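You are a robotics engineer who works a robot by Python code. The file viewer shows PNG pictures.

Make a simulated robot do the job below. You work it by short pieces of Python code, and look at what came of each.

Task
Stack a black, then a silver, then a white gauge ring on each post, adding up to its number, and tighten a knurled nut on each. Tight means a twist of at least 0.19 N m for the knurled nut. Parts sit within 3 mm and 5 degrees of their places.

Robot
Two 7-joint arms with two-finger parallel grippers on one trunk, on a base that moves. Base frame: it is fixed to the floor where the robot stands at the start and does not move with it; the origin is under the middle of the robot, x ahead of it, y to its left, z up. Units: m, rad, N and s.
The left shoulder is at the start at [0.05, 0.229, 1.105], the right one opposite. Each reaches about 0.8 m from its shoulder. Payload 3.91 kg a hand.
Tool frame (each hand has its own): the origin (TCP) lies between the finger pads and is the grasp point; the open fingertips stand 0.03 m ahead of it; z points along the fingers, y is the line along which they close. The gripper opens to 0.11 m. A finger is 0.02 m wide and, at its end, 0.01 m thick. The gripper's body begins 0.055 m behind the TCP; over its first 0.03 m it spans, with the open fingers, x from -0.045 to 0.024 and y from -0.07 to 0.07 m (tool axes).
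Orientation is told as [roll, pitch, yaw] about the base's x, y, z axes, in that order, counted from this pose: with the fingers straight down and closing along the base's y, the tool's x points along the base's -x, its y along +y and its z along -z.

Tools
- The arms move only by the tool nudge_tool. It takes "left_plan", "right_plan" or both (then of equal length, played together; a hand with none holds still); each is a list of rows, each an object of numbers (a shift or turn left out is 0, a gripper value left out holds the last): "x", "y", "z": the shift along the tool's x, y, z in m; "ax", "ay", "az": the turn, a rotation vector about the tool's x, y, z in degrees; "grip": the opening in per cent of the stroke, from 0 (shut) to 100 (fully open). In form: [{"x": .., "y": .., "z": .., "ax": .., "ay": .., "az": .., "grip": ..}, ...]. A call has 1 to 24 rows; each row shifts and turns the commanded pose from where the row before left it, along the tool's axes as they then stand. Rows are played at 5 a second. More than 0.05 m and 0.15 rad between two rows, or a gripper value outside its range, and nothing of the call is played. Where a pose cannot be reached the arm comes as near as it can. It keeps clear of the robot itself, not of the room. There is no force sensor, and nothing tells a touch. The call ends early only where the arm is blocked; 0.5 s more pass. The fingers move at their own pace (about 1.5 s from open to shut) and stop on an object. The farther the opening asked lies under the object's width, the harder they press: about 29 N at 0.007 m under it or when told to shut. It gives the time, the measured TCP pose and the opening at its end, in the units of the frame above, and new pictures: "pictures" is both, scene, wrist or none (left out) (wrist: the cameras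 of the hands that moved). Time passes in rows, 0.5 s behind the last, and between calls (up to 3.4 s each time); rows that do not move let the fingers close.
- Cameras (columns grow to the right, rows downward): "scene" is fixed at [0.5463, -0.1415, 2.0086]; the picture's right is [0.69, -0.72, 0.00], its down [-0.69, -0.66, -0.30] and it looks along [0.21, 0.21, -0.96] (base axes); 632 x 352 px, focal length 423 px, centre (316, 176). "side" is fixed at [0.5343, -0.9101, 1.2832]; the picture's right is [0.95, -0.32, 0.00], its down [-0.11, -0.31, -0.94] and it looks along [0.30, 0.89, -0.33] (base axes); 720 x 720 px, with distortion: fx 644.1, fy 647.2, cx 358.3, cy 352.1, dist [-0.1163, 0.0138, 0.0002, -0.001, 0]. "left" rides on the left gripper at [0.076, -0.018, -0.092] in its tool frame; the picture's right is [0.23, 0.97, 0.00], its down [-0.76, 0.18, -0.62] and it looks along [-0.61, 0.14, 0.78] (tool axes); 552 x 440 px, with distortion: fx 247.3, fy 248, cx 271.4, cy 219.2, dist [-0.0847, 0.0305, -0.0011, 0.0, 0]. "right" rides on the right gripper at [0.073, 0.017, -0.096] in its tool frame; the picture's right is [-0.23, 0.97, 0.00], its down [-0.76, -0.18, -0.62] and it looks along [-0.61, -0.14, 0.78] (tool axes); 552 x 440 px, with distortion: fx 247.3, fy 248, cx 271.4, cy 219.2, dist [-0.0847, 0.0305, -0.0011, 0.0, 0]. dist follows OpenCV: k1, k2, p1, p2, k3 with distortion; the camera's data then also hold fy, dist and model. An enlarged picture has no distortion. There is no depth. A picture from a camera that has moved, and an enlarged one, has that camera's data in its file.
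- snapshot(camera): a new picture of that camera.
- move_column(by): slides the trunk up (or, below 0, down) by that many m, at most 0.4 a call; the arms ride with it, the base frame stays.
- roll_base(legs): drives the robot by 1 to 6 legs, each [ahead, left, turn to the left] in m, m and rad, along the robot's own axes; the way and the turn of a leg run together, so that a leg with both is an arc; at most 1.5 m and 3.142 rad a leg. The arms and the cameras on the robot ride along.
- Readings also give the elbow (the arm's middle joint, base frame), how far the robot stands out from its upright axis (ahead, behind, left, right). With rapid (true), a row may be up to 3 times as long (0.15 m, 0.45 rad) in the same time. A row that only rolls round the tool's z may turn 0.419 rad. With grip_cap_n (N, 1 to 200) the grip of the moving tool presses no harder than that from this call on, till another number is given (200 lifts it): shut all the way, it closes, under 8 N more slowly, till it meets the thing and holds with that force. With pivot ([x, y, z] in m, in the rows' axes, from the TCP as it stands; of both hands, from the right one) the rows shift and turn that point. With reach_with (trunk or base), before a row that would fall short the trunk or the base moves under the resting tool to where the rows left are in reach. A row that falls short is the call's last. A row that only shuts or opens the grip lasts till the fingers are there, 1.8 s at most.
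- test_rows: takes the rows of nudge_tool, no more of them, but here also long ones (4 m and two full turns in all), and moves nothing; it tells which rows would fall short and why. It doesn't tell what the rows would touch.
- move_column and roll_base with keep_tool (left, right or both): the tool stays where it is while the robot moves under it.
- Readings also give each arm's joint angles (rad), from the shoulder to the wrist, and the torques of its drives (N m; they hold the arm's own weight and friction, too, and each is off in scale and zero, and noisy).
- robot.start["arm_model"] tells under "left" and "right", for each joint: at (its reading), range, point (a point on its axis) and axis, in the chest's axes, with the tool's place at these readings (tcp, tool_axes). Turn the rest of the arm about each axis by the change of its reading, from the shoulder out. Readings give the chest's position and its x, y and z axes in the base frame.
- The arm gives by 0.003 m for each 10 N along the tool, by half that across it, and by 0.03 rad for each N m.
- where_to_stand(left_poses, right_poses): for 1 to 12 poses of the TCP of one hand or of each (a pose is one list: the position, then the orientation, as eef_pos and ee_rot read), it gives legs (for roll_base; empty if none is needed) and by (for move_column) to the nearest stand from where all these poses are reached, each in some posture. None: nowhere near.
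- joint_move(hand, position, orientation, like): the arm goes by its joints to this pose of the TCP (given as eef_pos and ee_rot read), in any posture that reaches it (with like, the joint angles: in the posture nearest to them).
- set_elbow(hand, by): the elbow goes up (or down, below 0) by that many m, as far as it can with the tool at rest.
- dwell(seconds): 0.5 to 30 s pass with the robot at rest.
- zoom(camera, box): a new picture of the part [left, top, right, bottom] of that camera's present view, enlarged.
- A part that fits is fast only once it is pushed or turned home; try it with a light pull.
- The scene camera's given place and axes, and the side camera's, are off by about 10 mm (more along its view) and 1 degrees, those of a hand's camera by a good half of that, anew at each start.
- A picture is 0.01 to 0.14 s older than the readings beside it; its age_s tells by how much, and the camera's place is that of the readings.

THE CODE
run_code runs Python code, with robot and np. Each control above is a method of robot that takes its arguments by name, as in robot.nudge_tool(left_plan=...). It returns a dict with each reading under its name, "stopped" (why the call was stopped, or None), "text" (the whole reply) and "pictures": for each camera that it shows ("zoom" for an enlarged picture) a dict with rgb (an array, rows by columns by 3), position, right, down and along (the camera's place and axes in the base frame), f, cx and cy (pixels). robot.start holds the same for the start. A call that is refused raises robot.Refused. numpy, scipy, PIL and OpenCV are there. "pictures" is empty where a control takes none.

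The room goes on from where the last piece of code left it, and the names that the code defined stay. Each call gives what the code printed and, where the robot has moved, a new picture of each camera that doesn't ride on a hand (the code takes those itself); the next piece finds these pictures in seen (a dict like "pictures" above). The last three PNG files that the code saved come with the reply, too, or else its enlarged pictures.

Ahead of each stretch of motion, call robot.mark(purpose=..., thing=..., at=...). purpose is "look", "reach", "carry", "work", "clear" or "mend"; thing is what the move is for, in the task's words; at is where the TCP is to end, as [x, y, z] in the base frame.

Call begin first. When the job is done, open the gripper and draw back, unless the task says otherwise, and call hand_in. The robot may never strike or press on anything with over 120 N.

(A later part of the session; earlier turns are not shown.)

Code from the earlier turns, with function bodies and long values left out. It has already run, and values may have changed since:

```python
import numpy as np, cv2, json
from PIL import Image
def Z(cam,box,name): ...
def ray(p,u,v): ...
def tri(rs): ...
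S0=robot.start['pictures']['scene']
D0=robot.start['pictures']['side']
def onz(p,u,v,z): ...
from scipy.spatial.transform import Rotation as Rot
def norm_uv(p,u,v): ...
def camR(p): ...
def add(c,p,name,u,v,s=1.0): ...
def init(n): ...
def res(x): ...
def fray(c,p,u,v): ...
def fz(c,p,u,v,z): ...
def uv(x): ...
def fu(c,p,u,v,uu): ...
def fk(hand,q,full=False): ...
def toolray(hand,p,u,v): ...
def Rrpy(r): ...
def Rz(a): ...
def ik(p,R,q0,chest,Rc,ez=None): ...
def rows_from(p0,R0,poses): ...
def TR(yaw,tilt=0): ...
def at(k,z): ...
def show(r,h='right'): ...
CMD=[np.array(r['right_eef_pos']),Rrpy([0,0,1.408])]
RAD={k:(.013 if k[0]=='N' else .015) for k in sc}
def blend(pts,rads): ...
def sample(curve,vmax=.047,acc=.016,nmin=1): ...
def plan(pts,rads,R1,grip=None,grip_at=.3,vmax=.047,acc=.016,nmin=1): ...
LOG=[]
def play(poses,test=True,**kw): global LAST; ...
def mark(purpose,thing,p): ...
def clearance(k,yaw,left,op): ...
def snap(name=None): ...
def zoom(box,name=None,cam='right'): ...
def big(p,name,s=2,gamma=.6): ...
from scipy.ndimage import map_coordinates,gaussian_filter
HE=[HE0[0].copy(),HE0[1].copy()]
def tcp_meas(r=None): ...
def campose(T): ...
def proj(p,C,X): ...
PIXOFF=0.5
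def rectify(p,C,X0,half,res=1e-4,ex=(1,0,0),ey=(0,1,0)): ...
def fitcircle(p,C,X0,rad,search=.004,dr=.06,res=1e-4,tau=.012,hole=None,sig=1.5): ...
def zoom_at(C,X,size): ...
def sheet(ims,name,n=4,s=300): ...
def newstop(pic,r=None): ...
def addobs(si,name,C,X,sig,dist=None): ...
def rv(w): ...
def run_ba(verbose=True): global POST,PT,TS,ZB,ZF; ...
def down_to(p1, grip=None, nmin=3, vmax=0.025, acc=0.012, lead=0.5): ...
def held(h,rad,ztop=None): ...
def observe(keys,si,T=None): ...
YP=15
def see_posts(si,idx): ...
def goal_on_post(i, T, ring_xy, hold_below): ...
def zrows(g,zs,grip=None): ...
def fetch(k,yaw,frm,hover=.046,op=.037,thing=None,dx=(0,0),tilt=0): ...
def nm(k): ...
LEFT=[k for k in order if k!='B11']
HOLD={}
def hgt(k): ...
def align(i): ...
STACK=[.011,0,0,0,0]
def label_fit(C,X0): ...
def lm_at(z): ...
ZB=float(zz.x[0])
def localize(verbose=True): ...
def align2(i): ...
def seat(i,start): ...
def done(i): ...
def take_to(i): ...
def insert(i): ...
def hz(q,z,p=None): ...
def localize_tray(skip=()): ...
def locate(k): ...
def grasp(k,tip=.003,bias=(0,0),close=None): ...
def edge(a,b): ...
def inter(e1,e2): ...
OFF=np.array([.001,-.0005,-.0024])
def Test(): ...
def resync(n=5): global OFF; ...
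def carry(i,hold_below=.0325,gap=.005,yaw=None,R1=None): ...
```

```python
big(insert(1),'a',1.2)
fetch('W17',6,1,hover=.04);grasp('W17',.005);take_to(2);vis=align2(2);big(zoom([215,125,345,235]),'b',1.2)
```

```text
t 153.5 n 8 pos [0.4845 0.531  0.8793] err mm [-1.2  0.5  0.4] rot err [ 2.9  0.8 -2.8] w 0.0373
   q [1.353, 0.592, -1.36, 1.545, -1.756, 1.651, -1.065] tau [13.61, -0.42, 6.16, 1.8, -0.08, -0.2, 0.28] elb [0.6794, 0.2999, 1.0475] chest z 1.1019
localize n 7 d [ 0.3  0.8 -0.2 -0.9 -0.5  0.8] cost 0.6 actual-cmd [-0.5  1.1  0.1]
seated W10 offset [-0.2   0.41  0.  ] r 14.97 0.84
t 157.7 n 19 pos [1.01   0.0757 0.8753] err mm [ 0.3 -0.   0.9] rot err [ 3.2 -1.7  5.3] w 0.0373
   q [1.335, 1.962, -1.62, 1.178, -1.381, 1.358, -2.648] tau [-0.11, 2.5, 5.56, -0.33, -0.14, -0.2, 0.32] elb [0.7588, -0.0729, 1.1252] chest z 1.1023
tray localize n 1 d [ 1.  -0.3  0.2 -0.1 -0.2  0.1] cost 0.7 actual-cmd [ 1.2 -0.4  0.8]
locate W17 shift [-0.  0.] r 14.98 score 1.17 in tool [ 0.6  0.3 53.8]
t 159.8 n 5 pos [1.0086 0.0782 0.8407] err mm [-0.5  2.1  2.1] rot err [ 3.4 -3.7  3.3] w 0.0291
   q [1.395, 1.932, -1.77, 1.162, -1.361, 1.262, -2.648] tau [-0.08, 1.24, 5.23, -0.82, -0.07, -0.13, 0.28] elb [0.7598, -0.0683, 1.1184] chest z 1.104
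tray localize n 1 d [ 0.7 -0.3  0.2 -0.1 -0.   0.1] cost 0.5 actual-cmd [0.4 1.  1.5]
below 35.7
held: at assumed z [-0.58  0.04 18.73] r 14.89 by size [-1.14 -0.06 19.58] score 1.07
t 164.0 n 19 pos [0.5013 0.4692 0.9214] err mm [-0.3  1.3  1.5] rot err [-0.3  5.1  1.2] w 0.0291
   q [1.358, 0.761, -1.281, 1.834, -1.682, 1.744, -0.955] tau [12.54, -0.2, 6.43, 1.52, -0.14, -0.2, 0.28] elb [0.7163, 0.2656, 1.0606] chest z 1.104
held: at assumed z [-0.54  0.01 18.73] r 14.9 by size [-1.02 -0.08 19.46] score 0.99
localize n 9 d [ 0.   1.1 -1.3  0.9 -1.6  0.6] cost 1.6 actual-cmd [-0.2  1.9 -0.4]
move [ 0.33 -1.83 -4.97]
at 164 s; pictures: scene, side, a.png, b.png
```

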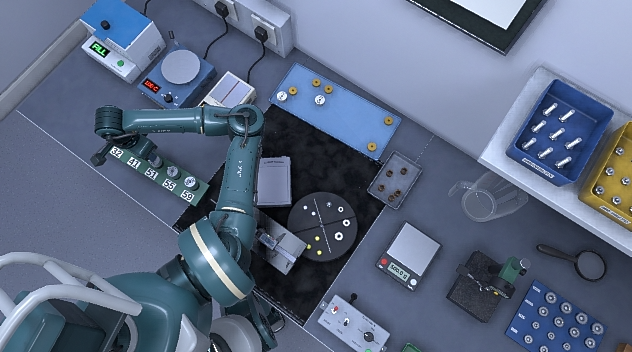

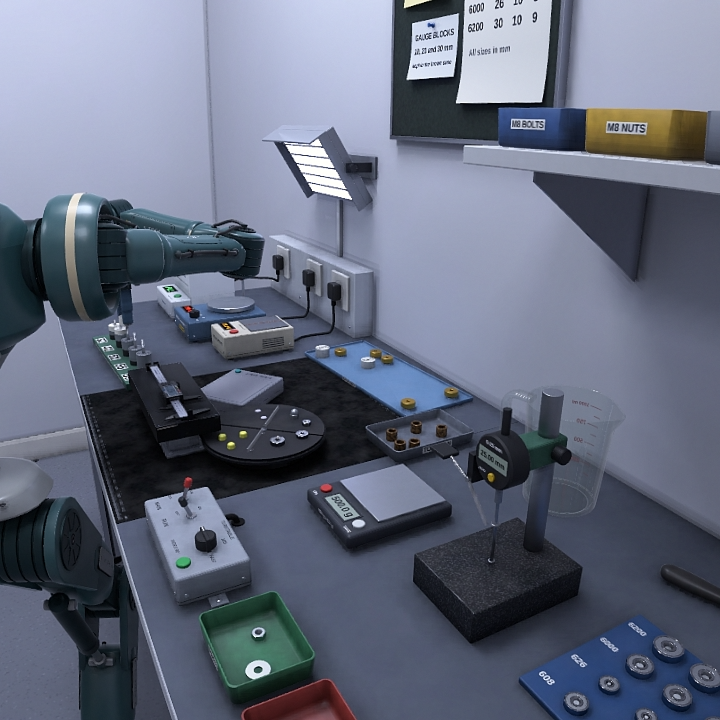

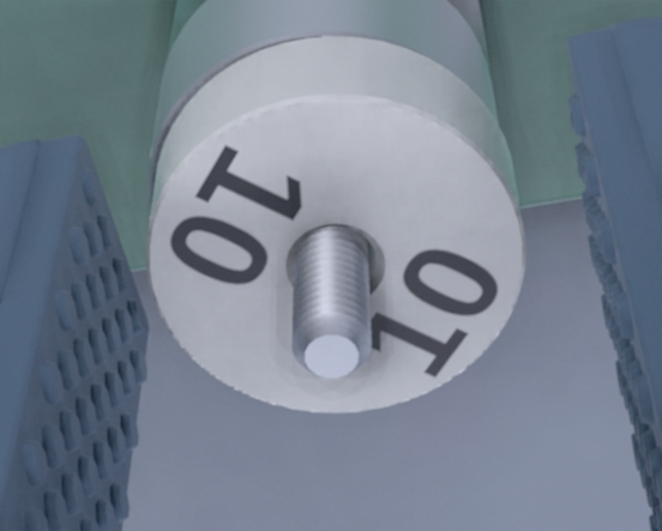

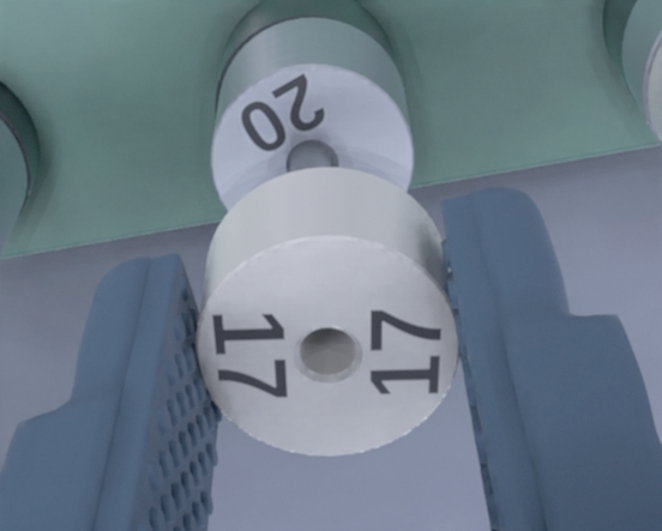

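```python
big(insert(2),'a',1.2)
x,e=tri([fray('scene',S0,767/3,266/3),fray('side',D0,293,323)]);print('demag corner',uv(x),e);assert x[2]<.872
fetch('W20',-8,2,hover=.046);snap('c');grasp('W20',.0085);take_to(3);vis=align2(3);big(zoom([215,125,345,235]),'b',1.2)
```

```text
t 165.2 n 4 pos [0.501  0.4674 0.9091] err mm [-1.   1.3  0.2] rot err [3.5 6.1 0.2] w 0.0291
   q [1.339, 0.773, -1.288, 1.848, -1.7, 1.721, -0.955] tau [11.53, 0.5, 5.73, 1.42, -0.14, 0.27, 0.29] elb [0.719, 0.2633, 1.057] chest z 1.104
held: at assumed z [-0.53  0.03 18.73] r 14.89 by size [-1.06 -0.07 19.53] score 0.99
localize n 9 d [ 0.8  0.5  0.5 -0.3 -0.6  1.7] cost 1.1 actual-cmd [0.2 1.3 0.6]
move [-0.31  0.49  5.  ]
t 166.2 n 4 pos [0.5025 0.4661 0.8853] err mm [ 0.9 -0.5  0.7] rot err [-5.8 -1.5 -1.8] w 0.0371
   q [1.299, 0.766, -1.316, 1.834, -1.742, 1.686, -0.96] tau [12.28, -0.89, 6.19, 1.41, -0.11, -0.1, 0.28] elb [0.7188, 0.2611, 1.0476] chest z 1.1039
localize n 6 d [-0.1  1.3 -0.5  0.3 -0.3  2.3] cost 1.4 actual-cmd [ 0.5  1.  -0.1]
seated W17 offset [-0.01 -0.39  0.  ] r 14.94 0.81
demag corner [0.906  0.2798 0.868 ] [np.float64(0.0003735623748388842), np.float64(0.0003735623748390677)]
t 169.3 n 13 pos [0.9005 0.364  0.8822] err mm [-1.   0.2  1.8] rot err [ 0.7 -2.1 -0.4] w 0.0371
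   q [1.164, 1.408, -1.187, 1.276, -1.628, 1.536, -1.737] tau [7.85, 3.23, 5.81, 0.57, -0.17, -0.21, 0.31] elb [0.7937, 0.084, 1.0861] chest z 1.1039
tray localize n 0 d [0. 0. 0. 0. 0. 0.] cost 0.0 actual-cmd [-0.6  0.1  1.1]
locate W20 shift [-0.8  0.7] r 14.91 score 1.14 in tool [-0.2  0.5 57.1]
t 171.4 n 5 pos [0.9026 0.3641 0.8429] err mm [ 0.7 -0.2  1.1] rot err [-1.3 -1.8 -2.4] w 0.029
   q [1.091, 1.381, -1.215, 1.239, -1.618, 1.435, -1.747] tau [8.18, 4.18, 5.84, 0.66, -0.1, -0.13, 0.27] elb [0.7914, 0.0901, 1.0741] chest z 1.104
tray localize n 0 d [0. 0. 0. 0. 0. 0.] cost 0.0 actual-cmd [ 0.4 -0.1  0.7]
below 38.1
held: at assumed z [ 0.58  0.05 18.08] r 14.84 by size [-0.18 -0.09 19.24] score 1.01
t 174.5 n 14 pos [0.5166 0.4071 0.9272] err mm [-0.8  1.1  1. ] rot err [-0.1  4.1 -2.8] w 0.029
   q [1.365, 0.934, -1.269, 2.089, -1.609, 1.747, -0.859] tau [10.93, 0.04, 6.22, 1.04, -0.14, -0.21, 0.25] elb [0.7463, 0.2226, 1.0651] chest z 1.0998
held: at assumed z [ 0.59  0.07 18.08] r 14.86 by size [-0.08 -0.05 19.11] score 0.97
localize n 6 d [-0.9 -0.2 -0.5 -1.5 -1.6  2.1] cost 2.5 actual-cmd [-1.4  0.5  0.1]
move [ 1.47 -0.44 -5.5 ]
at 175 s; pictures: scene, side, a.png, c.png, b.png
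```

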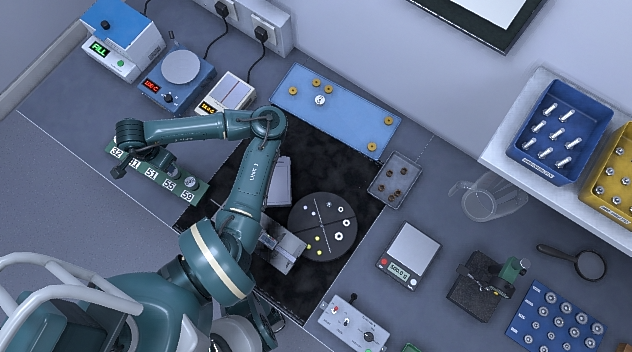

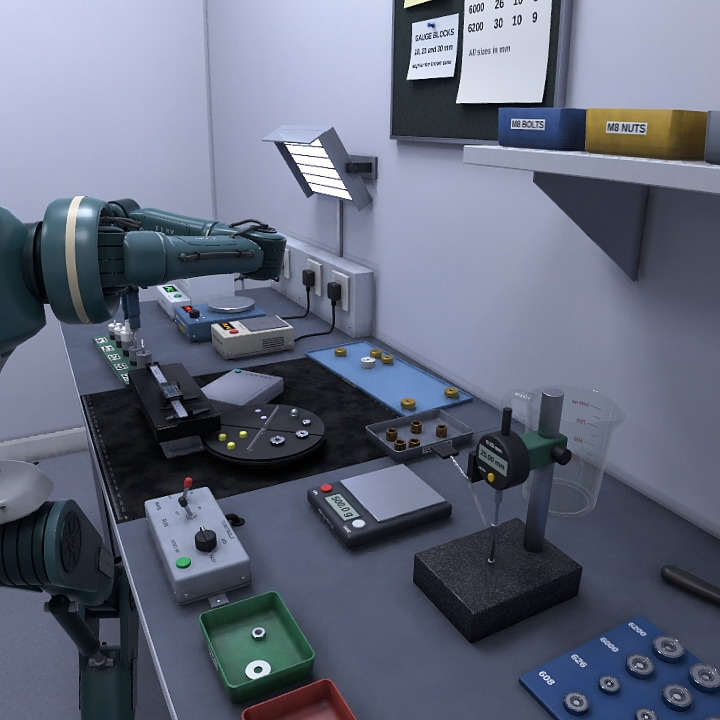

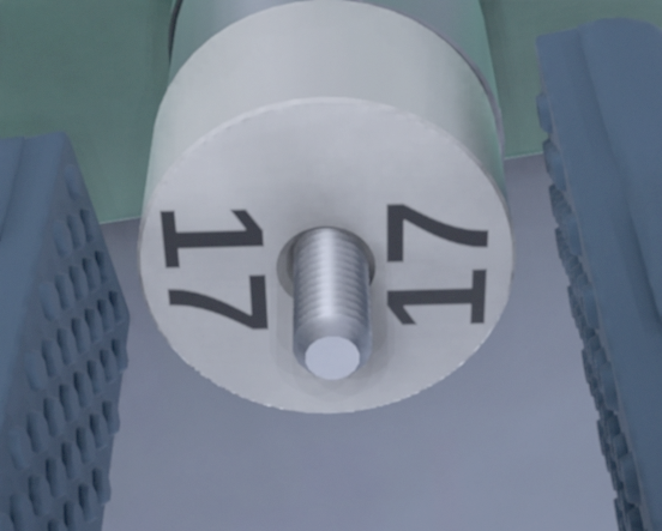

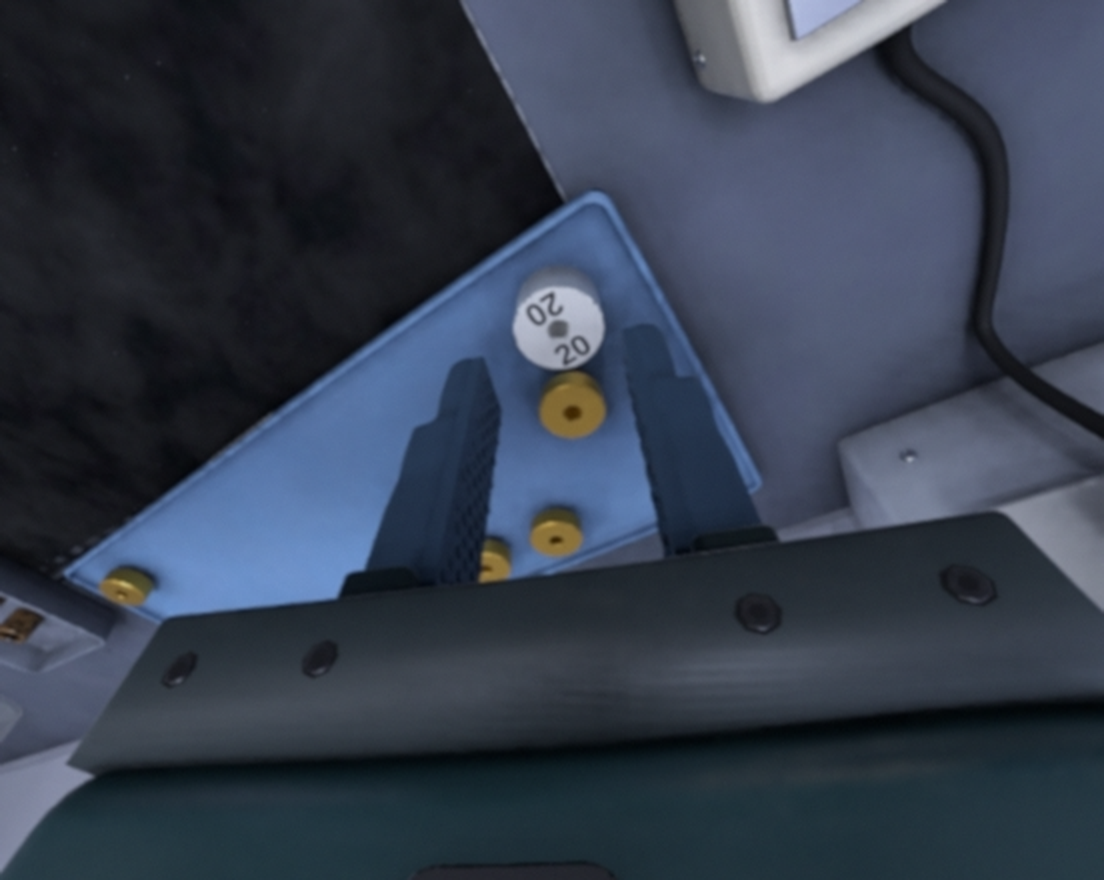

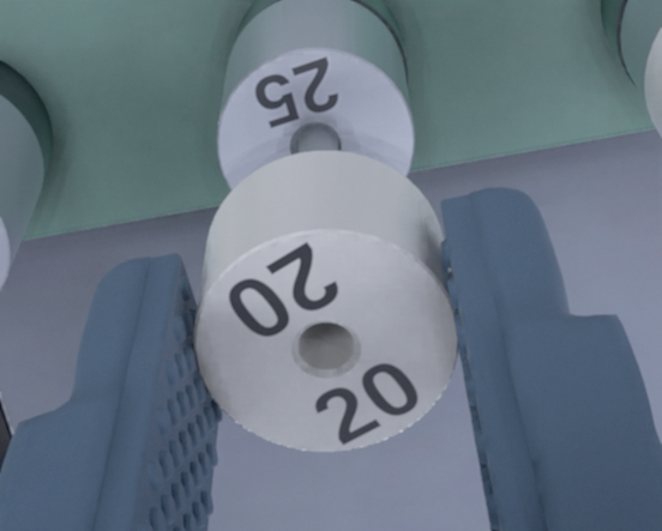

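```python
big(insert(3),'a',1.2)
fetch('W16',9,3,hover=.04);grasp('W16',.004);take_to(4);vis=align2(4);big(zoom([215,125,345,235]),'b',1.2)
```

```text
t 175.8 n 4 pos [0.5168 0.4062 0.9149] err mm [-2.1  0.6  0.2] rot err [-0.3  5.1 -2.8] w 0.029
   q [1.34, 0.942, -1.281, 2.087, -1.635, 1.724, -0.871] tau [10.58, 0.6, 5.88, 0.19, -0.81, -0.12, 0.26] elb [0.7486, 0.2204, 1.0611] chest z 1.0998
held: at assumed z [ 0.59  0.09 18.08] r 14.86 by size [-0.11 -0.05 19.16] score 0.98
localize n 7 d [ 0.   0.4 -0.1 -2.  -1.5  2.1] cost 2.2 actual-cmd [-1.2  0.8 -0. ]
move [-0.1  -0.32  6.12]
t 176.8 n 4 pos [0.5177 0.4059 0.8886] err mm [-1.1  0.7  0.1] rot err [ 4.9 -2.8 -1.8] w 0.0373
   q [1.288, 0.949, -1.312, 2.093, -1.705, 1.676, -0.878] tau [10.87, -0.45, 5.8, 1.48, -0.12, -0.08, 0.29] elb [0.7491, 0.216, 1.0518] chest z 1.0998
localize n 7 d [ 0.9  0.5 -0.6 -1.7 -0.6  0.7] cost 1.7 actual-cmd [ 0.2  0.9 -0.5]
seated W20 offset [-0.06  0.35  0.  ] r 14.91 0.8
t 180.1 n 14 pos [0.9728 0.2748 0.8742] err mm [-0.9  0.8 -0.2] rot err [ 0.6 -4.   0.9] w 0.0373
   q [1.107, 1.573, -1.234, 1.152, -1.52, 1.452, -2.314] tau [5.58, 5.25, 5.57, 0.34, -0.21, -0.21, 0.31] elb [0.7899, 0.038, 1.102] chest z 1.1005
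tray localize n 1 d [ 0.7 -0.1  0.1  0.  -0.2 -0.3] cost 0.4 actual-cmd [ 0.2  0.4 -0. ]
locate W16 shift [-0.1  0.2] r 14.95 score 1.14 in tool [-0.1 -0.2 54. ]
t 182.0 n 5 pos [0.9745 0.2738 0.8395] err mm [0.5 0.  1.1] rot err [ 0.9 -5.9  0.9] w 0.0292
   q [1.042, 1.548, -1.279, 1.122, -1.482, 1.347, -2.328] tau [5.53, 5.5, 5.66, -0.46, -0.06, -0.13, 0.21] elb [0.7884, 0.0448, 1.0891] chest z 1.1005
tray localize n 1 d [ 0.4  0.3  0.3  0.2  0.  -0.2] cost 0.3 actual-cmd [0.7 0.3 1. ]
below 35.0
held: at assumed z [ 0.55  0.02 19.03] r 14.91 by size [ 0.09 -0.07 19.74] score 1.02
t 185.4 n 15 pos [0.5321 0.3449 0.9266] err mm [ 0.1  1.  -0.6] rot err [ 0.2  3.2 -2.8] w 0.0292
   q [1.293, 1.119, -1.208, 2.313, -1.585, 1.73, -0.82] tau [8.4, 0.62, 5.32, 0.25, -0.09, -0.21, 0.22] elb [0.7724, 0.1697, 1.0709] chest z 1.1043
held: at assumed z [ 0.58  0.02 19.03] r 14.94 by size [ 0.31 -0.03 19.45] score 1.0
localize n 5 d [ 0.4  0.7 -0.2 -1.6  0.1  0.8] cost 1.3 actual-cmd [ 0.5  1.3 -0.6]
move [-0.37 -1.27 -4.84]
at 185 s; pictures: scene, side, a.png, b.png
```

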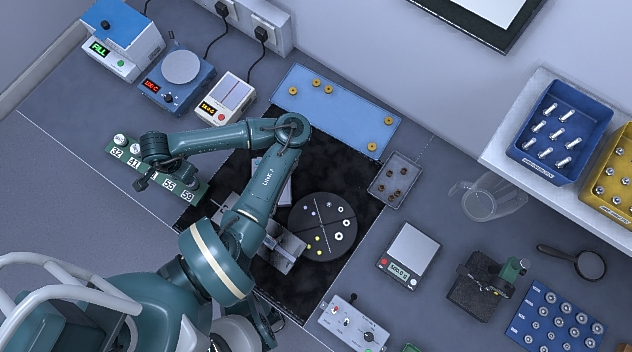

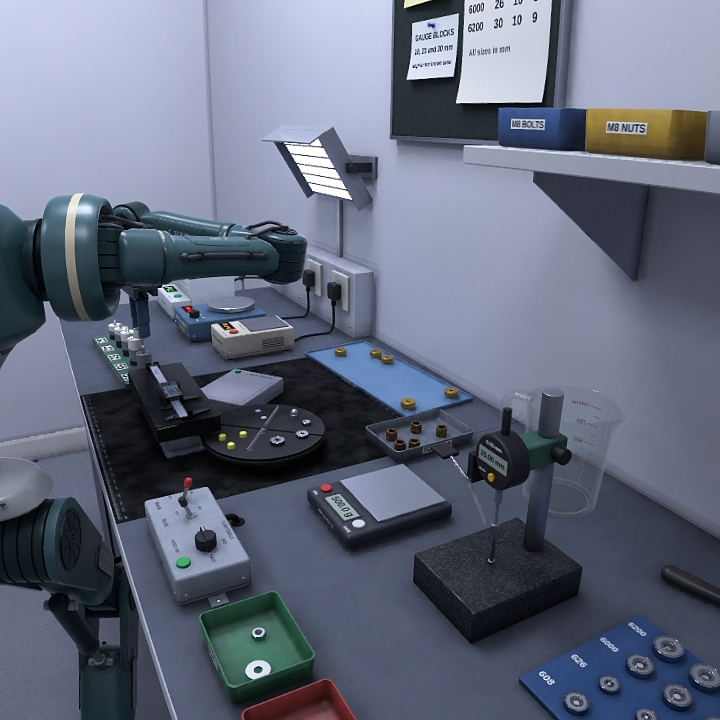

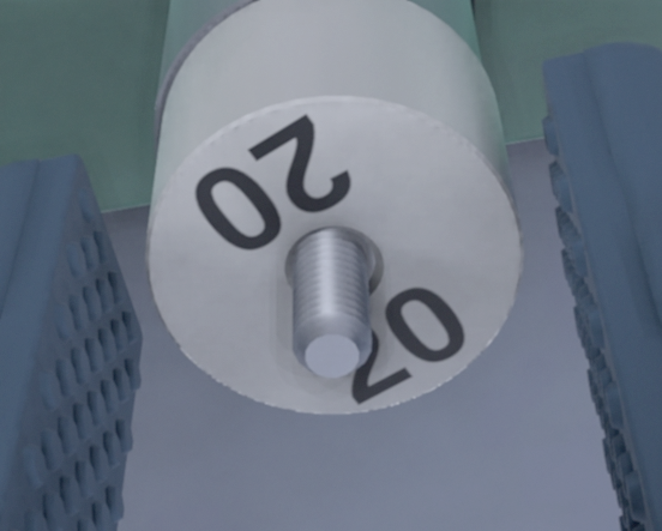

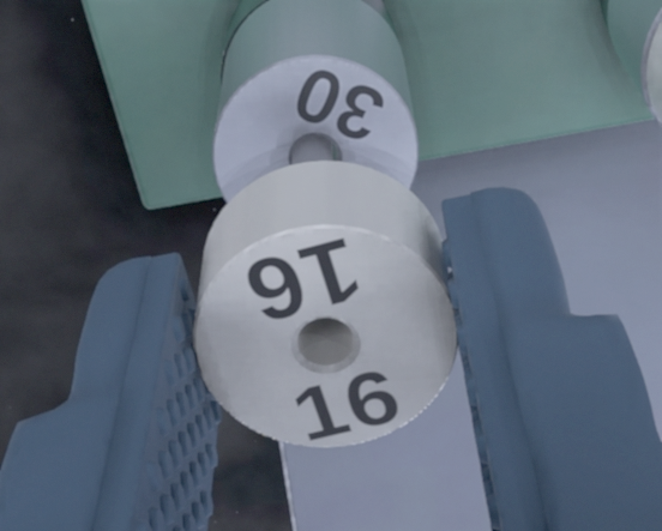

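```python
big(insert(4),'a',1.2);print(STACK,LEFT)
fetch('N3',9,4,hover=.036,op=.033);snap('c');T,X2,s_,vis,p=locate('N3');big(p,'b')
```

```text
t 187.3 n 8 pos [0.5313 0.343  0.8932] err mm [-0.3  0.4 -0.8] rot err [ 0.2  3.2 -2.8] w 0.0373
   q [1.25, 1.131, -1.292, 2.318, -1.679, 1.649, -0.827] tau [7.78, 0.93, 4.89, 1.38, -0.17, -0.23, 0.26] elb [0.7739, 0.1641, 1.0607] chest z 1.1036
localize n 5 d [ 0.4  0.6 -0.5 -1.4 -0.5  1.6] cost 1.8 actual-cmd [ 0.3  0.8 -1. ]
seated W16 offset [-0.13 -0.53  0.  ] r 14.97 0.82
[0.032, 0.041, 0.051000000000000004, 0.05500000000000001, 0.059] ['N3', 'N1', 'N2', 'N5', 'N4']
t 190.4 n 13 pos [0.9396 0.3552 0.8721] err mm [-0.1 -0.6  1.7] rot err [-3.3  1.5 -0.1] w 0.0332
   q [1.21, 1.37, -1.248, 1.086, -1.616, 1.511, -2.183] tau [8.26, 3.56, 5.69, 0.97, -0.17, -0.21, 0.31] elb [0.7896, 0.0946, 1.0807] chest z 1.104
tray localize n 0 d [0. 0. 0. 0. 0. 0.] cost 0.0 actual-cmd [-0.1 -0.4  1. ]
locate N3 shift [-0.4 -0.6] r 12.87 score 1.08 in tool [-0.4 -0.1 53.9]
at 190 s; pictures: scene, side, a.png, c.png, b.png
```

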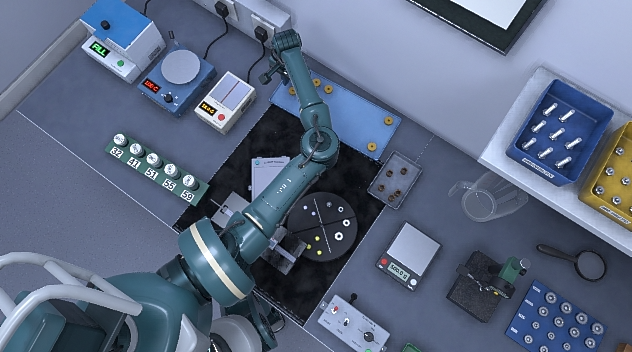

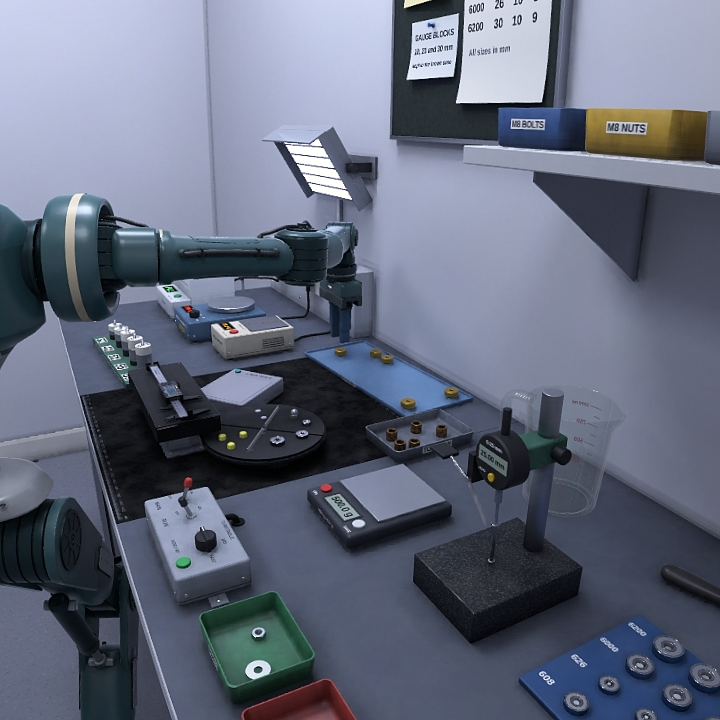

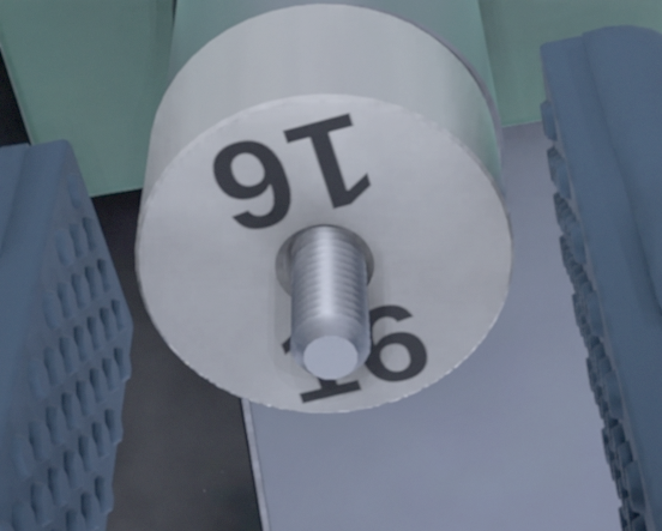

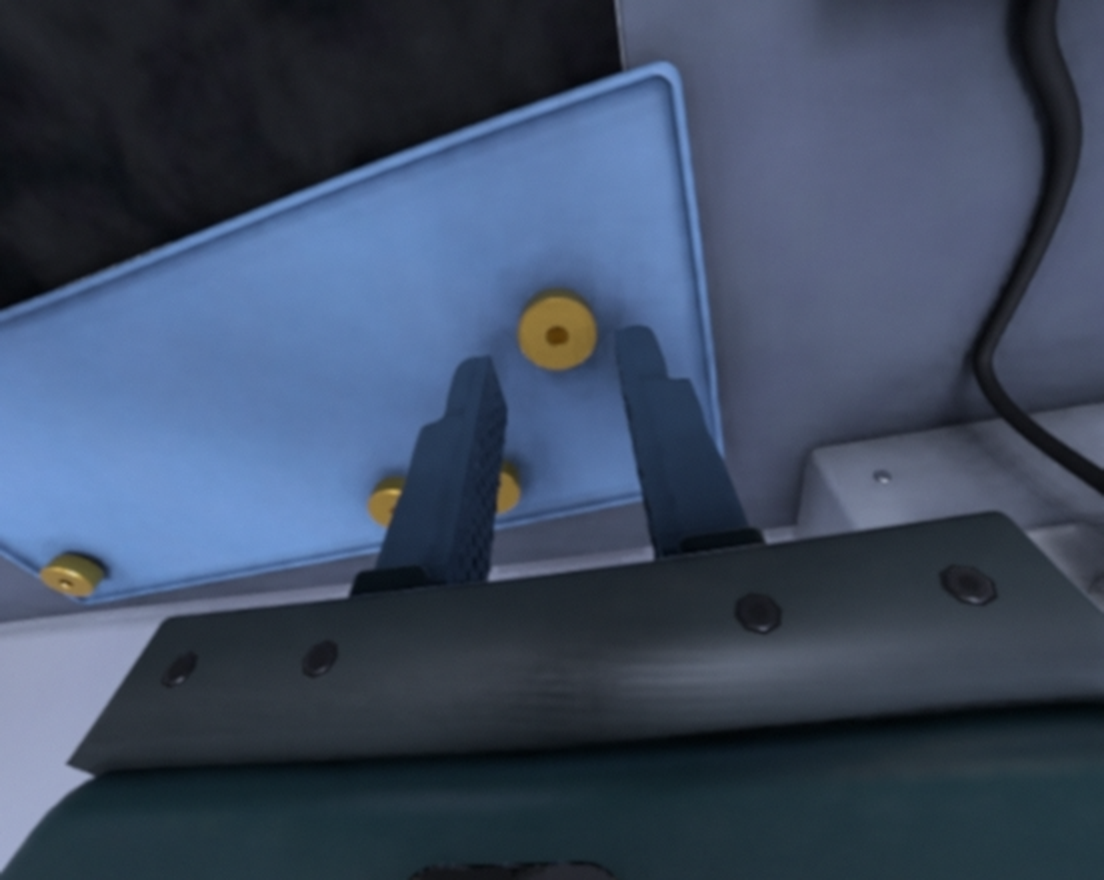

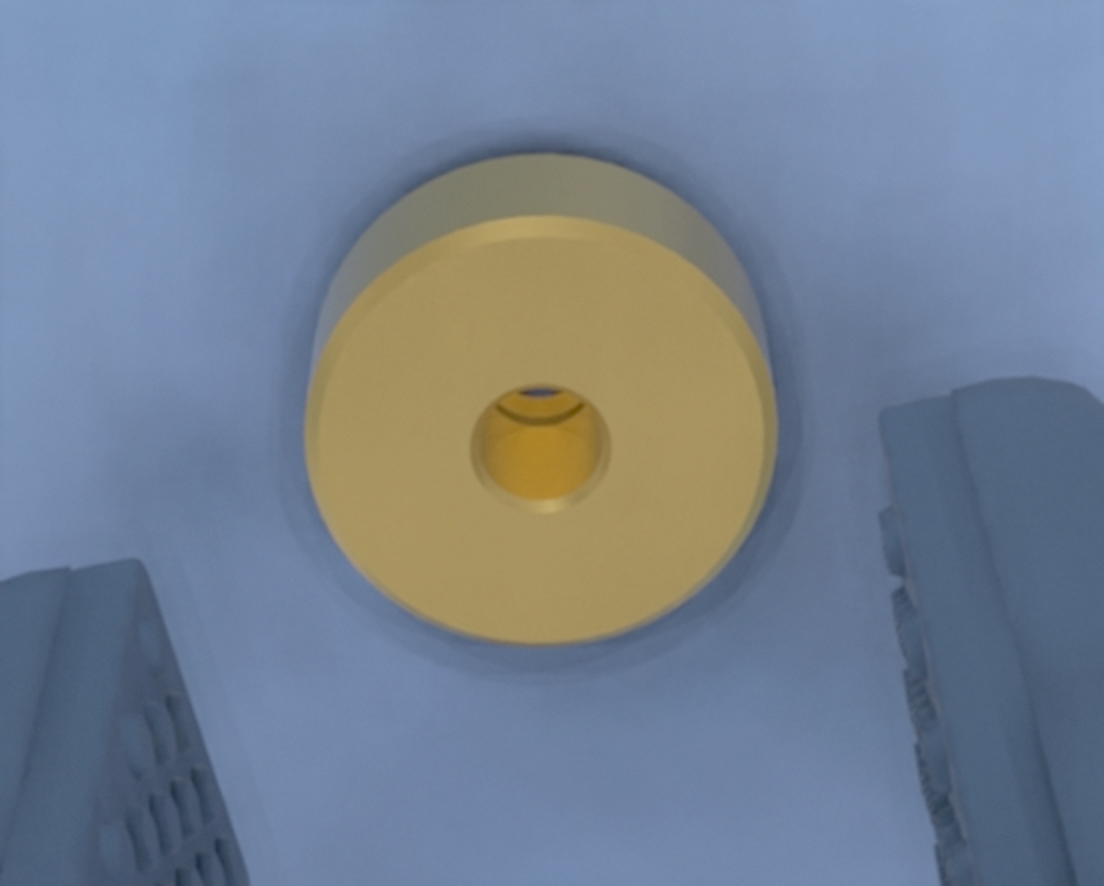

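```python
def rollposes(p,y0,y1,n=3): return [(p,TR(y)) for y in np.linspace(y0,y1,n+1)[1:]]
for i in range(5):
    p=POST[i]+[0,0,.03];out=[]
    for ya,yb in [(115,-215),(125,-205),(135,-195),(100,-190)]:
        ps=[(np.r_[CMD[0][:2],.95],TR(9)),(p+[0,0,.03],TR(70)),(p,TR(70))]+rollposes(p,70,yb)+rollposes(p,yb,ya)
        t=robot.test_rows(right_plan=rows_from(*CMD,ps))['text'];out.append((ya,yb,t[:130]))
    print(i,*out,sep='\n   ')
```

```text
0
   (115, -215, 'every row is in reach')
   (125, -205, 'right hand would fall short: row 9 (row 9: joint 7 at its end (1 is at the shoulder); short by 0.0 m and 0.105 rad; another postur')
   (135, -195, 'right hand would fall short: row 9 (row 9: joint 7 at its end (1 is at the shoulder); short by 0.001 m and 0.279 rad; another post')
   (100, -190, 'every row is in reach')
1
   (115, -215, 'every row is in reach')
   (125, -205, 'every row is in reach')
   (135, -195, 'right hand would fall short: row 9 (row 9: joint 7 at its end (1 is at the shoulder); short by 0.001 m and 0.14 rad; another postu')
   (100, -190, 'every row is in reach')
2
   (115, -215, 'every row is in reach')
   (125, -205, 'every row is in reach')
   (135, -195, 'every row is in reach')
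   (100, -190, 'every row is in reach')
3
   (115, -215, 'every row is in reach')
   (125, -205, 'every row is in reach')
   (135, -195, 'every row is in reach')
   (100, -190, 'every row is in reach')
4
   (115, -215, 'right hand would fall short: row 6 (row 6: joint 6, 7 at its end (1 is at the shoulder); short by 0.001 m and 0.14 rad; another po')
   (125, -205, 'every row is in reach')
   (135, -195, 'every row is in reach')
   (100, -190, 'every row is in reach')
at 190 s; pictures: scene, side
```

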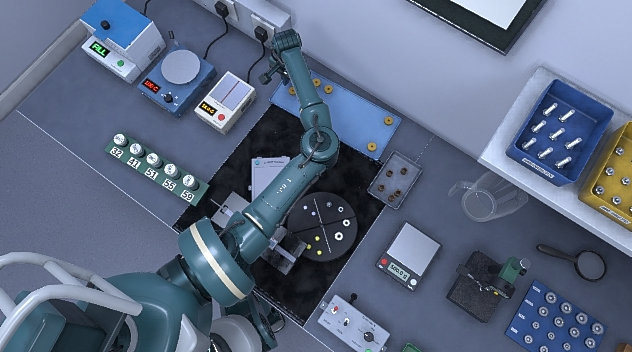

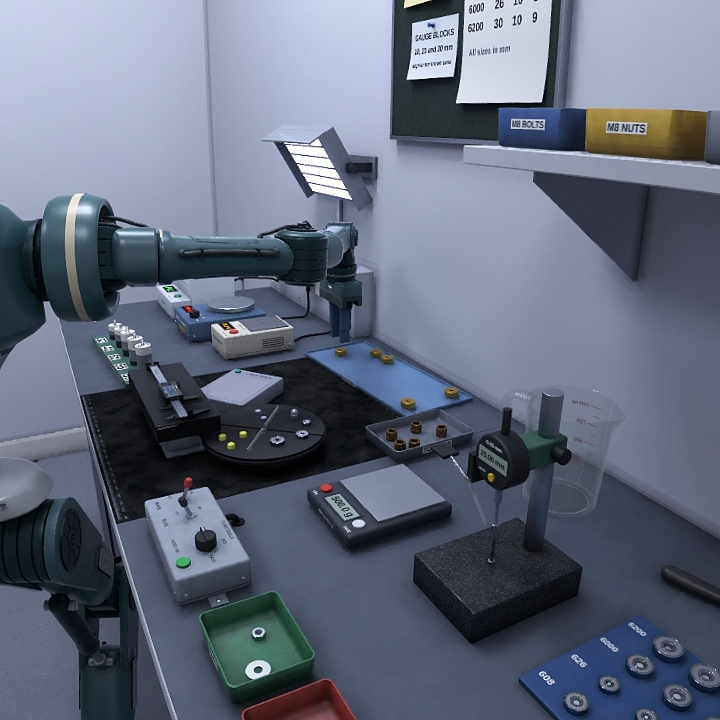

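```python
def hgt(k): return .0131 if k[0]=='N' else int(k[1:])/1000
def take_nut(i,yaw):
    k=HOLD['k'];HOLD['ring']=held(hgt(k),RAD[k],HOLD['below']-hgt(k))[0]
    ps,tgt=carry(i,HOLD['below'],yaw=yaw);mark('carry',nm(k),POST[i]+[0,0,HOLD['below']-.002]);play(ps)
grasp('N3',.0045);take_nut(0,65);snap('a');vis=align2(0);big(zoom([215,125,345,235]),'b',1.5);sheet([vis],'c',1,400)
```

```text
tray localize n 0 d [0. 0. 0. 0. 0. 0.] cost 0.0 actual-cmd [-0.1 -0.4  1. ]
locate N3 shift [-0.4 -0.6] r 12.87 score 1.08 in tool [-0.3 -0.1 53.9]
t 192.3 n 4 pos [0.9411 0.3569 0.8374] err mm [ 1.1  1.3 -0.4] rot err [-2.3  1.7 -1.1] w 0.0251
   q [1.141, 1.346, -1.267, 1.052, -1.593, 1.424, -2.194] tau [8.36, 4.14, 5.33, 0.48, -0.1, -0.11, 0.28] elb [0.7904, 0.1025, 1.0716] chest z 1.104
tray localize n 0 d [0. 0. 0. 0. 0. 0.] cost 0.0 actual-cmd [ 0.7  0.8 -0.3]
below 33.2
held: at assumed z [-0.03  0.06 20.1 ] r 12.48 by size [-3.07 -0.51 24.81] score 1.01
t 196.2 n 17 pos [0.4743 0.5921 0.8989] err mm [ 1.5 -0.8  0.6] rot err [ 4.8  3.3 -4.5] w 0.0251
   q [1.415, 0.4, -1.34, 1.203, -1.765, 1.672, -2.086] tau [15.7, -0.94, 5.81, 1.53, -0.12, -0.22, 0.28] elb [0.6307, 0.3354, 1.0601] chest z 1.1024
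held: at assumed z [ 0.01 -0.01 20.1 ] r 12.48 by size [-3.02 -0.58 24.81] score 0.97
localize n 2 d [-0.5  0.9 -0.1 -0.2  0.1  0.3] cost 0.3 actual-cmd [0.4 0.5 0.2]
move [-0.3  -0.58 -5.64]
at 196 s; pictures: scene, side, a.png, b.png, c.png
```

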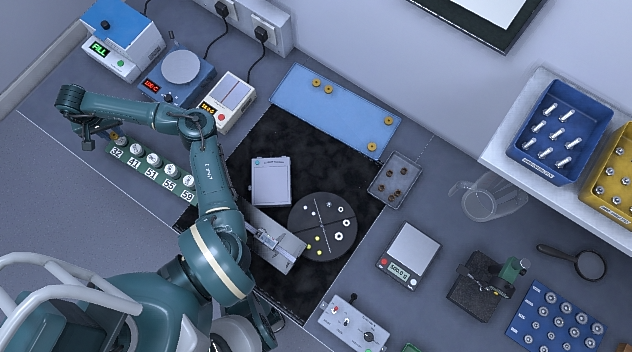

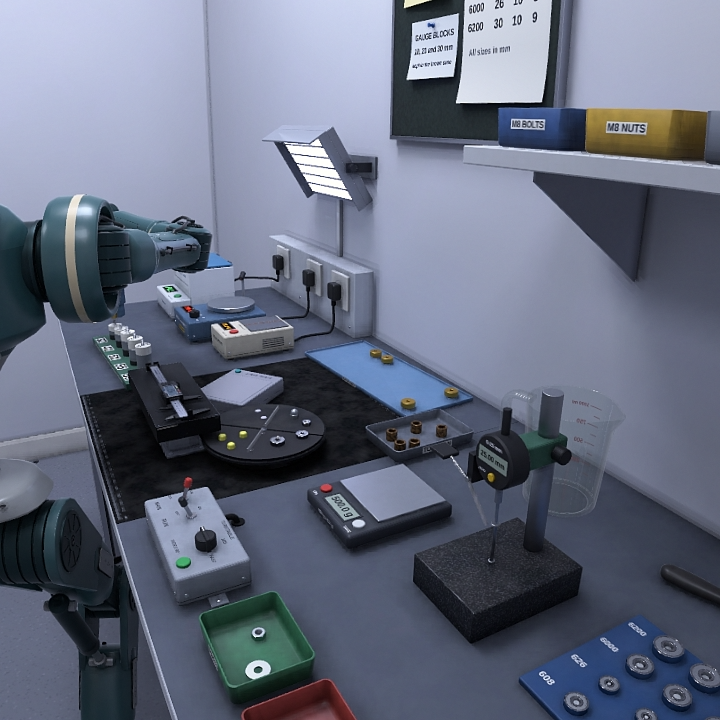

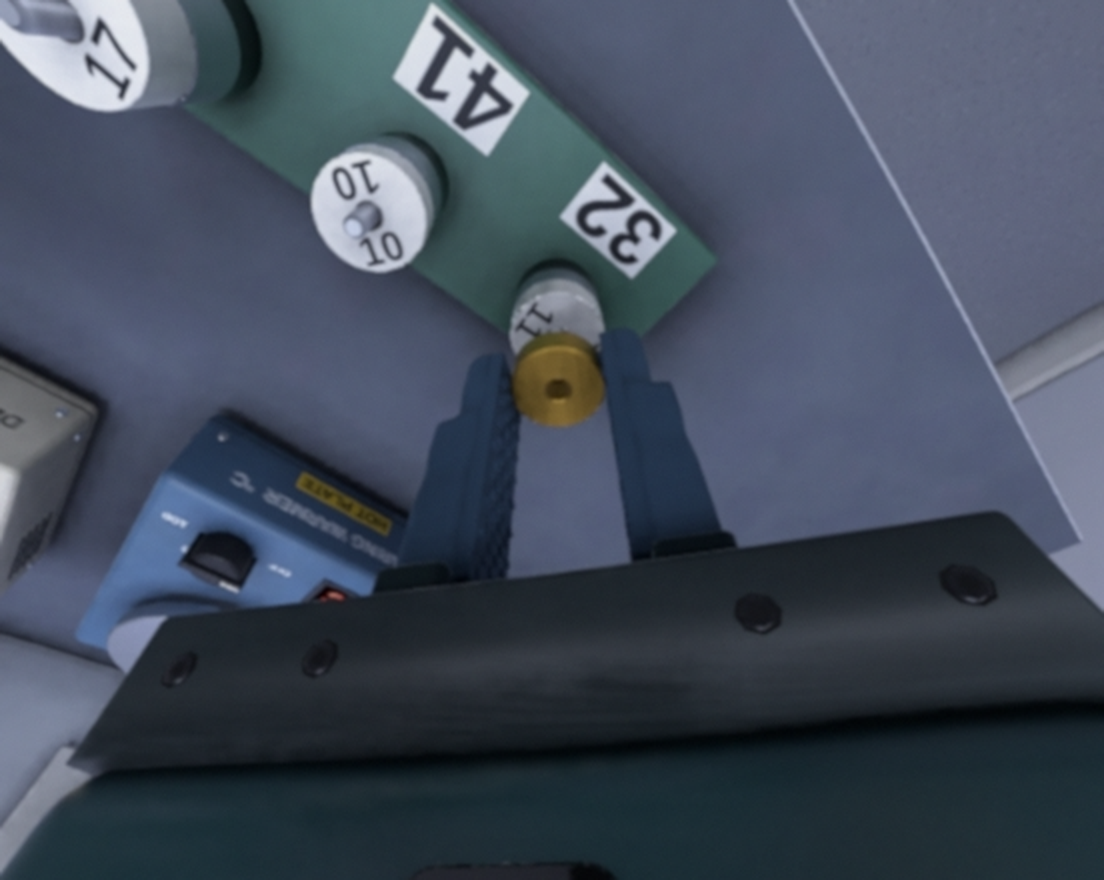

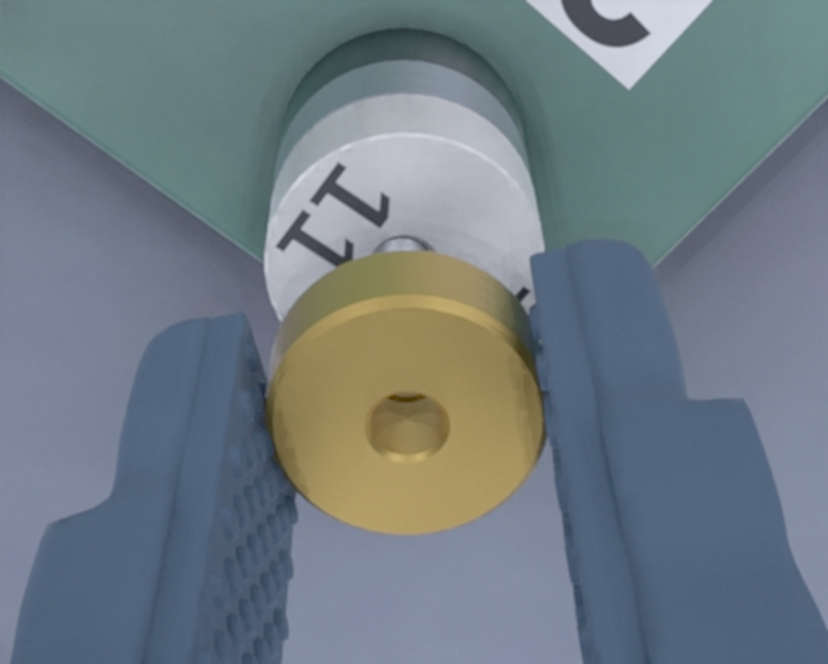

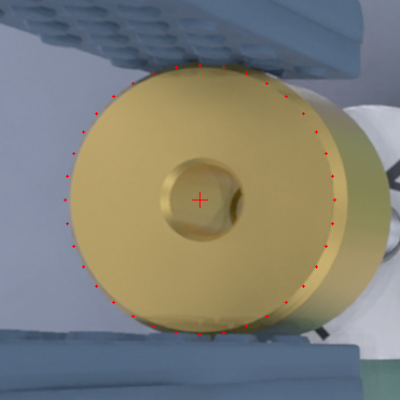

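```python
from scipy.optimize import minimize
NUTH=.014
def fit_nut(z0,xy=(0,0),zs=.003,Rn=np.eye(3),C=None,name=None,p=None):
    # top-face centre of the nut in the frame of C (default: tool); Rn's z points down the nut's axis
    C=C or (HE[0],HE[1]);X0=np.r_[xy,z0];p=p or zoom_at(C,X0,.022)
    I=np.log(gaussian_filter(p['rgb'].astype(float),(1.2,1.2,0))+8);gy,gx=np.gradient(I,axis=(0,1))
    v=Rn.T@(C[0]-X0);a0=np.arctan2(v[1],v[0])
    arcs=[(.0122,0,-180,180,90,1),(.013,.0008,-180,180,90,1),(.013,.0093,-60,60,30,1),(.0038,0,-180,180,30,1)]
    P=[];N=[]
    for r,dz,a,b_,n,w in arcs:
        t=a0+np.radians(np.linspace(a,b_,n));e=np.c_[np.cos(t),np.sin(t),0*t];P.append(e*r+[0,0,dz]);N.append(np.c_[-np.sin(t),np.cos(t),0*t])
    P=np.vstack(P)@Rn.T;N=np.vstack(N)@Rn.T
    q0=proj(p,C,X0+P);tq=proj(p,C,X0+P+N*1e-4)-q0;tq/=np.linalg.norm(tq,axis=1,keepdims=True)
    def score(X):
        q=proj(p,C,X+P)-PIXOFF;g=0
        for c in range(3):
            g=g+(map_coordinates(gx[...,c],[q[:,1],q[:,0]],order=1)*tq[:,1]-map_coordinates(gy[...,c],[q[:,1],q[:,0]],order=1)*tq[:,0])**2
        g=np.sqrt(g);return np.mean(g/(g+.02))
    d=(X0-C[0]);d=d/d[2]
    best=max((score(X0+[x,y,0]),x,y) for x in np.arange(-.005,.0051,.0002) for y in np.arange(-.003,.0031,.0002))
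    res_=[]
    for dz in (-zs/2,0,zs/2):
        f=lambda u:-score(X0+np.r_[u[:2],0]*1e-3+d*u[2]*1e-3)
        u0=np.array([best[1]*1e3,best[2]*1e3,dz*1e3]);s=minimize(f,u0,method='Nelder-Mead',options=dict(initial_simplex=u0+np.vstack([np.zeros(3),np.diag([.15,.15,.6])]),xatol=.01,fatol=1e-5));res_.append((s.fun,tuple(s.x)))
    fu_,u=min(res_);u=np.array(u);X=X0+np.r_[u[:2],0]*1e-3+d*u[2]*1e-3;Xa=C[0]+(X-C[0])*(z0-C[0][2])/(X[2]-C[0][2])
    print('nut fit',np.round(X*1000,2),'score',round(-fu_,2),'at assumed z',np.round(Xa*1000,2))
    if name:
        im=cv2.resize((255*(p['rgb']/255.)**.6).astype(np.uint8),None,fx=1.5,fy=1.5,interpolation=cv2.INTER_CUBIC)
        for q in proj(p,C,X+P)[::2]: cv2.circle(im,(int(q[0]*1.5),int(q[1]*1.5)),1,(255,0,0),-1)
        Image.fromarray(im).save(name+'.png')
    return X,Xa,-fu_
X,Xa,s_=fit_nut(HOLD['below']-NUTH,name='a')
T=Test();C=campose(T);X1,rr,s_,v2=fitcircle(zoom_at(C,POST[1],.01),C,POST[1],.002,search=.003,dr=.06,res=5e-5,sig=2,tau=.006);print((X1-POST[1])*1000,rr,s_);sheet([v2],'b',1,300)
```

```text
nut fit [ 0.35 -0.04 19.86] score 0.85 at assumed z [ 0.78  0.04 19.2 ]
[ 0.5329 -0.9555  0.    ] 0.0019854049498187728 0.9541704164858038
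at 196 s; pictures: a.png, b.png
```

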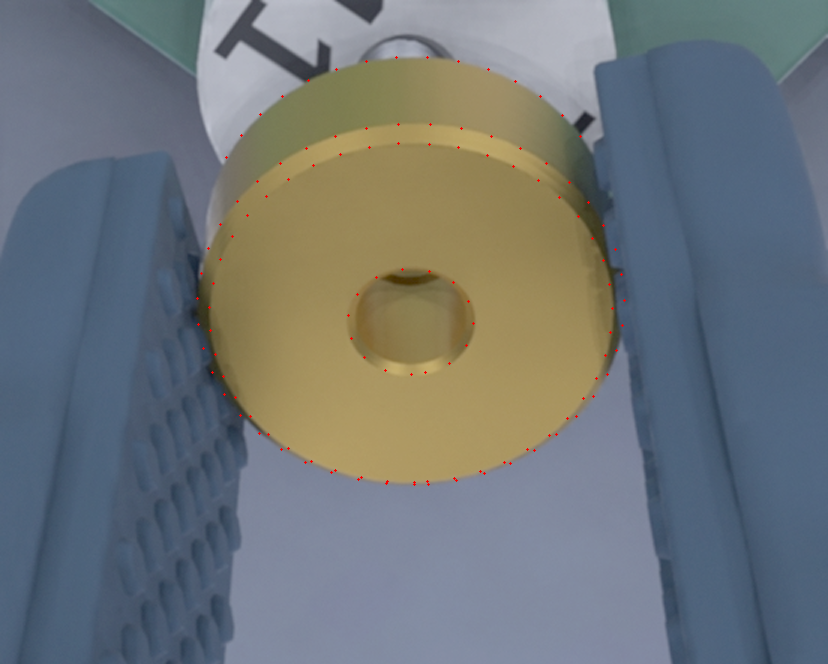

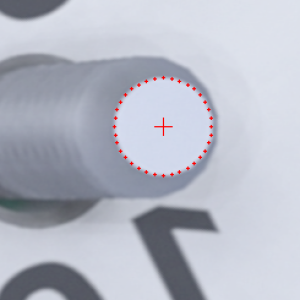

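```python
def nut_state(i,z0=None,name=None,xy=(0,0)):
    X,Xa,s_=fit_nut(HOLD['zt'] if z0 is None else z0,xy=xy,name=name);T=localize()
    top=T[0]+T[1]@X;bot=T[0]+T[1]@(X+[0,0,NUTH])
    print('nut bottom rel. tip',np.round((bot-POST[i])*1000,2),'gap to ring',round((bot[2]-ZB-STACK[i])*1000,2))
    return T,X,bot
HOLD['zt']=X[2];T,X,bot=nut_state(0)
g=CMD[0]+POST[0]-bot;HOLD['g']=g
r=play(zrows(g,[.003,.0005,-.0015,-.003]));T,X,bot=nut_state(0,name='a')
```

```text
nut fit [ 0.38 -0.02 19.8 ] score 0.85 at assumed z [ 0.34 -0.03 19.86]
localize n 2 d [-0.5  0.9 -0.1 -0.2  0.1  0.3] cost 0.3 actual-cmd [0.4 0.5 0.2]
nut bottom rel. tip [0.15 0.25 5.04] gap to ring 17.05
t 197.3 n 4 pos [0.4718 0.5937 0.8906] err mm [-0.9  1.1  0.3] rot err [ 3.   4.1 -4.5] w 0.0251
   q [1.403, 0.398, -1.347, 1.201, -1.772, 1.656, -2.087] tau [15.63, -1.67, 5.93, 1.3, -0.07, -0.24, 0.25] elb [0.6331, 0.3352, 1.0576] chest z 1.1023
nut fit [ 0.42 -0.   19.76] score 0.84 at assumed z [ 0.35 -0.01 19.86]
localize n 2 d [ 0.6  0.3 -1.   0.1 -0.2 -0.1] cost 0.3 actual-cmd [ 0.1  1.  -0.8]
nut bottom rel. tip [-0.34  0.38 -4.01] gap to ring 8.0
at 197 s; pictures: scene, side, a.png
```

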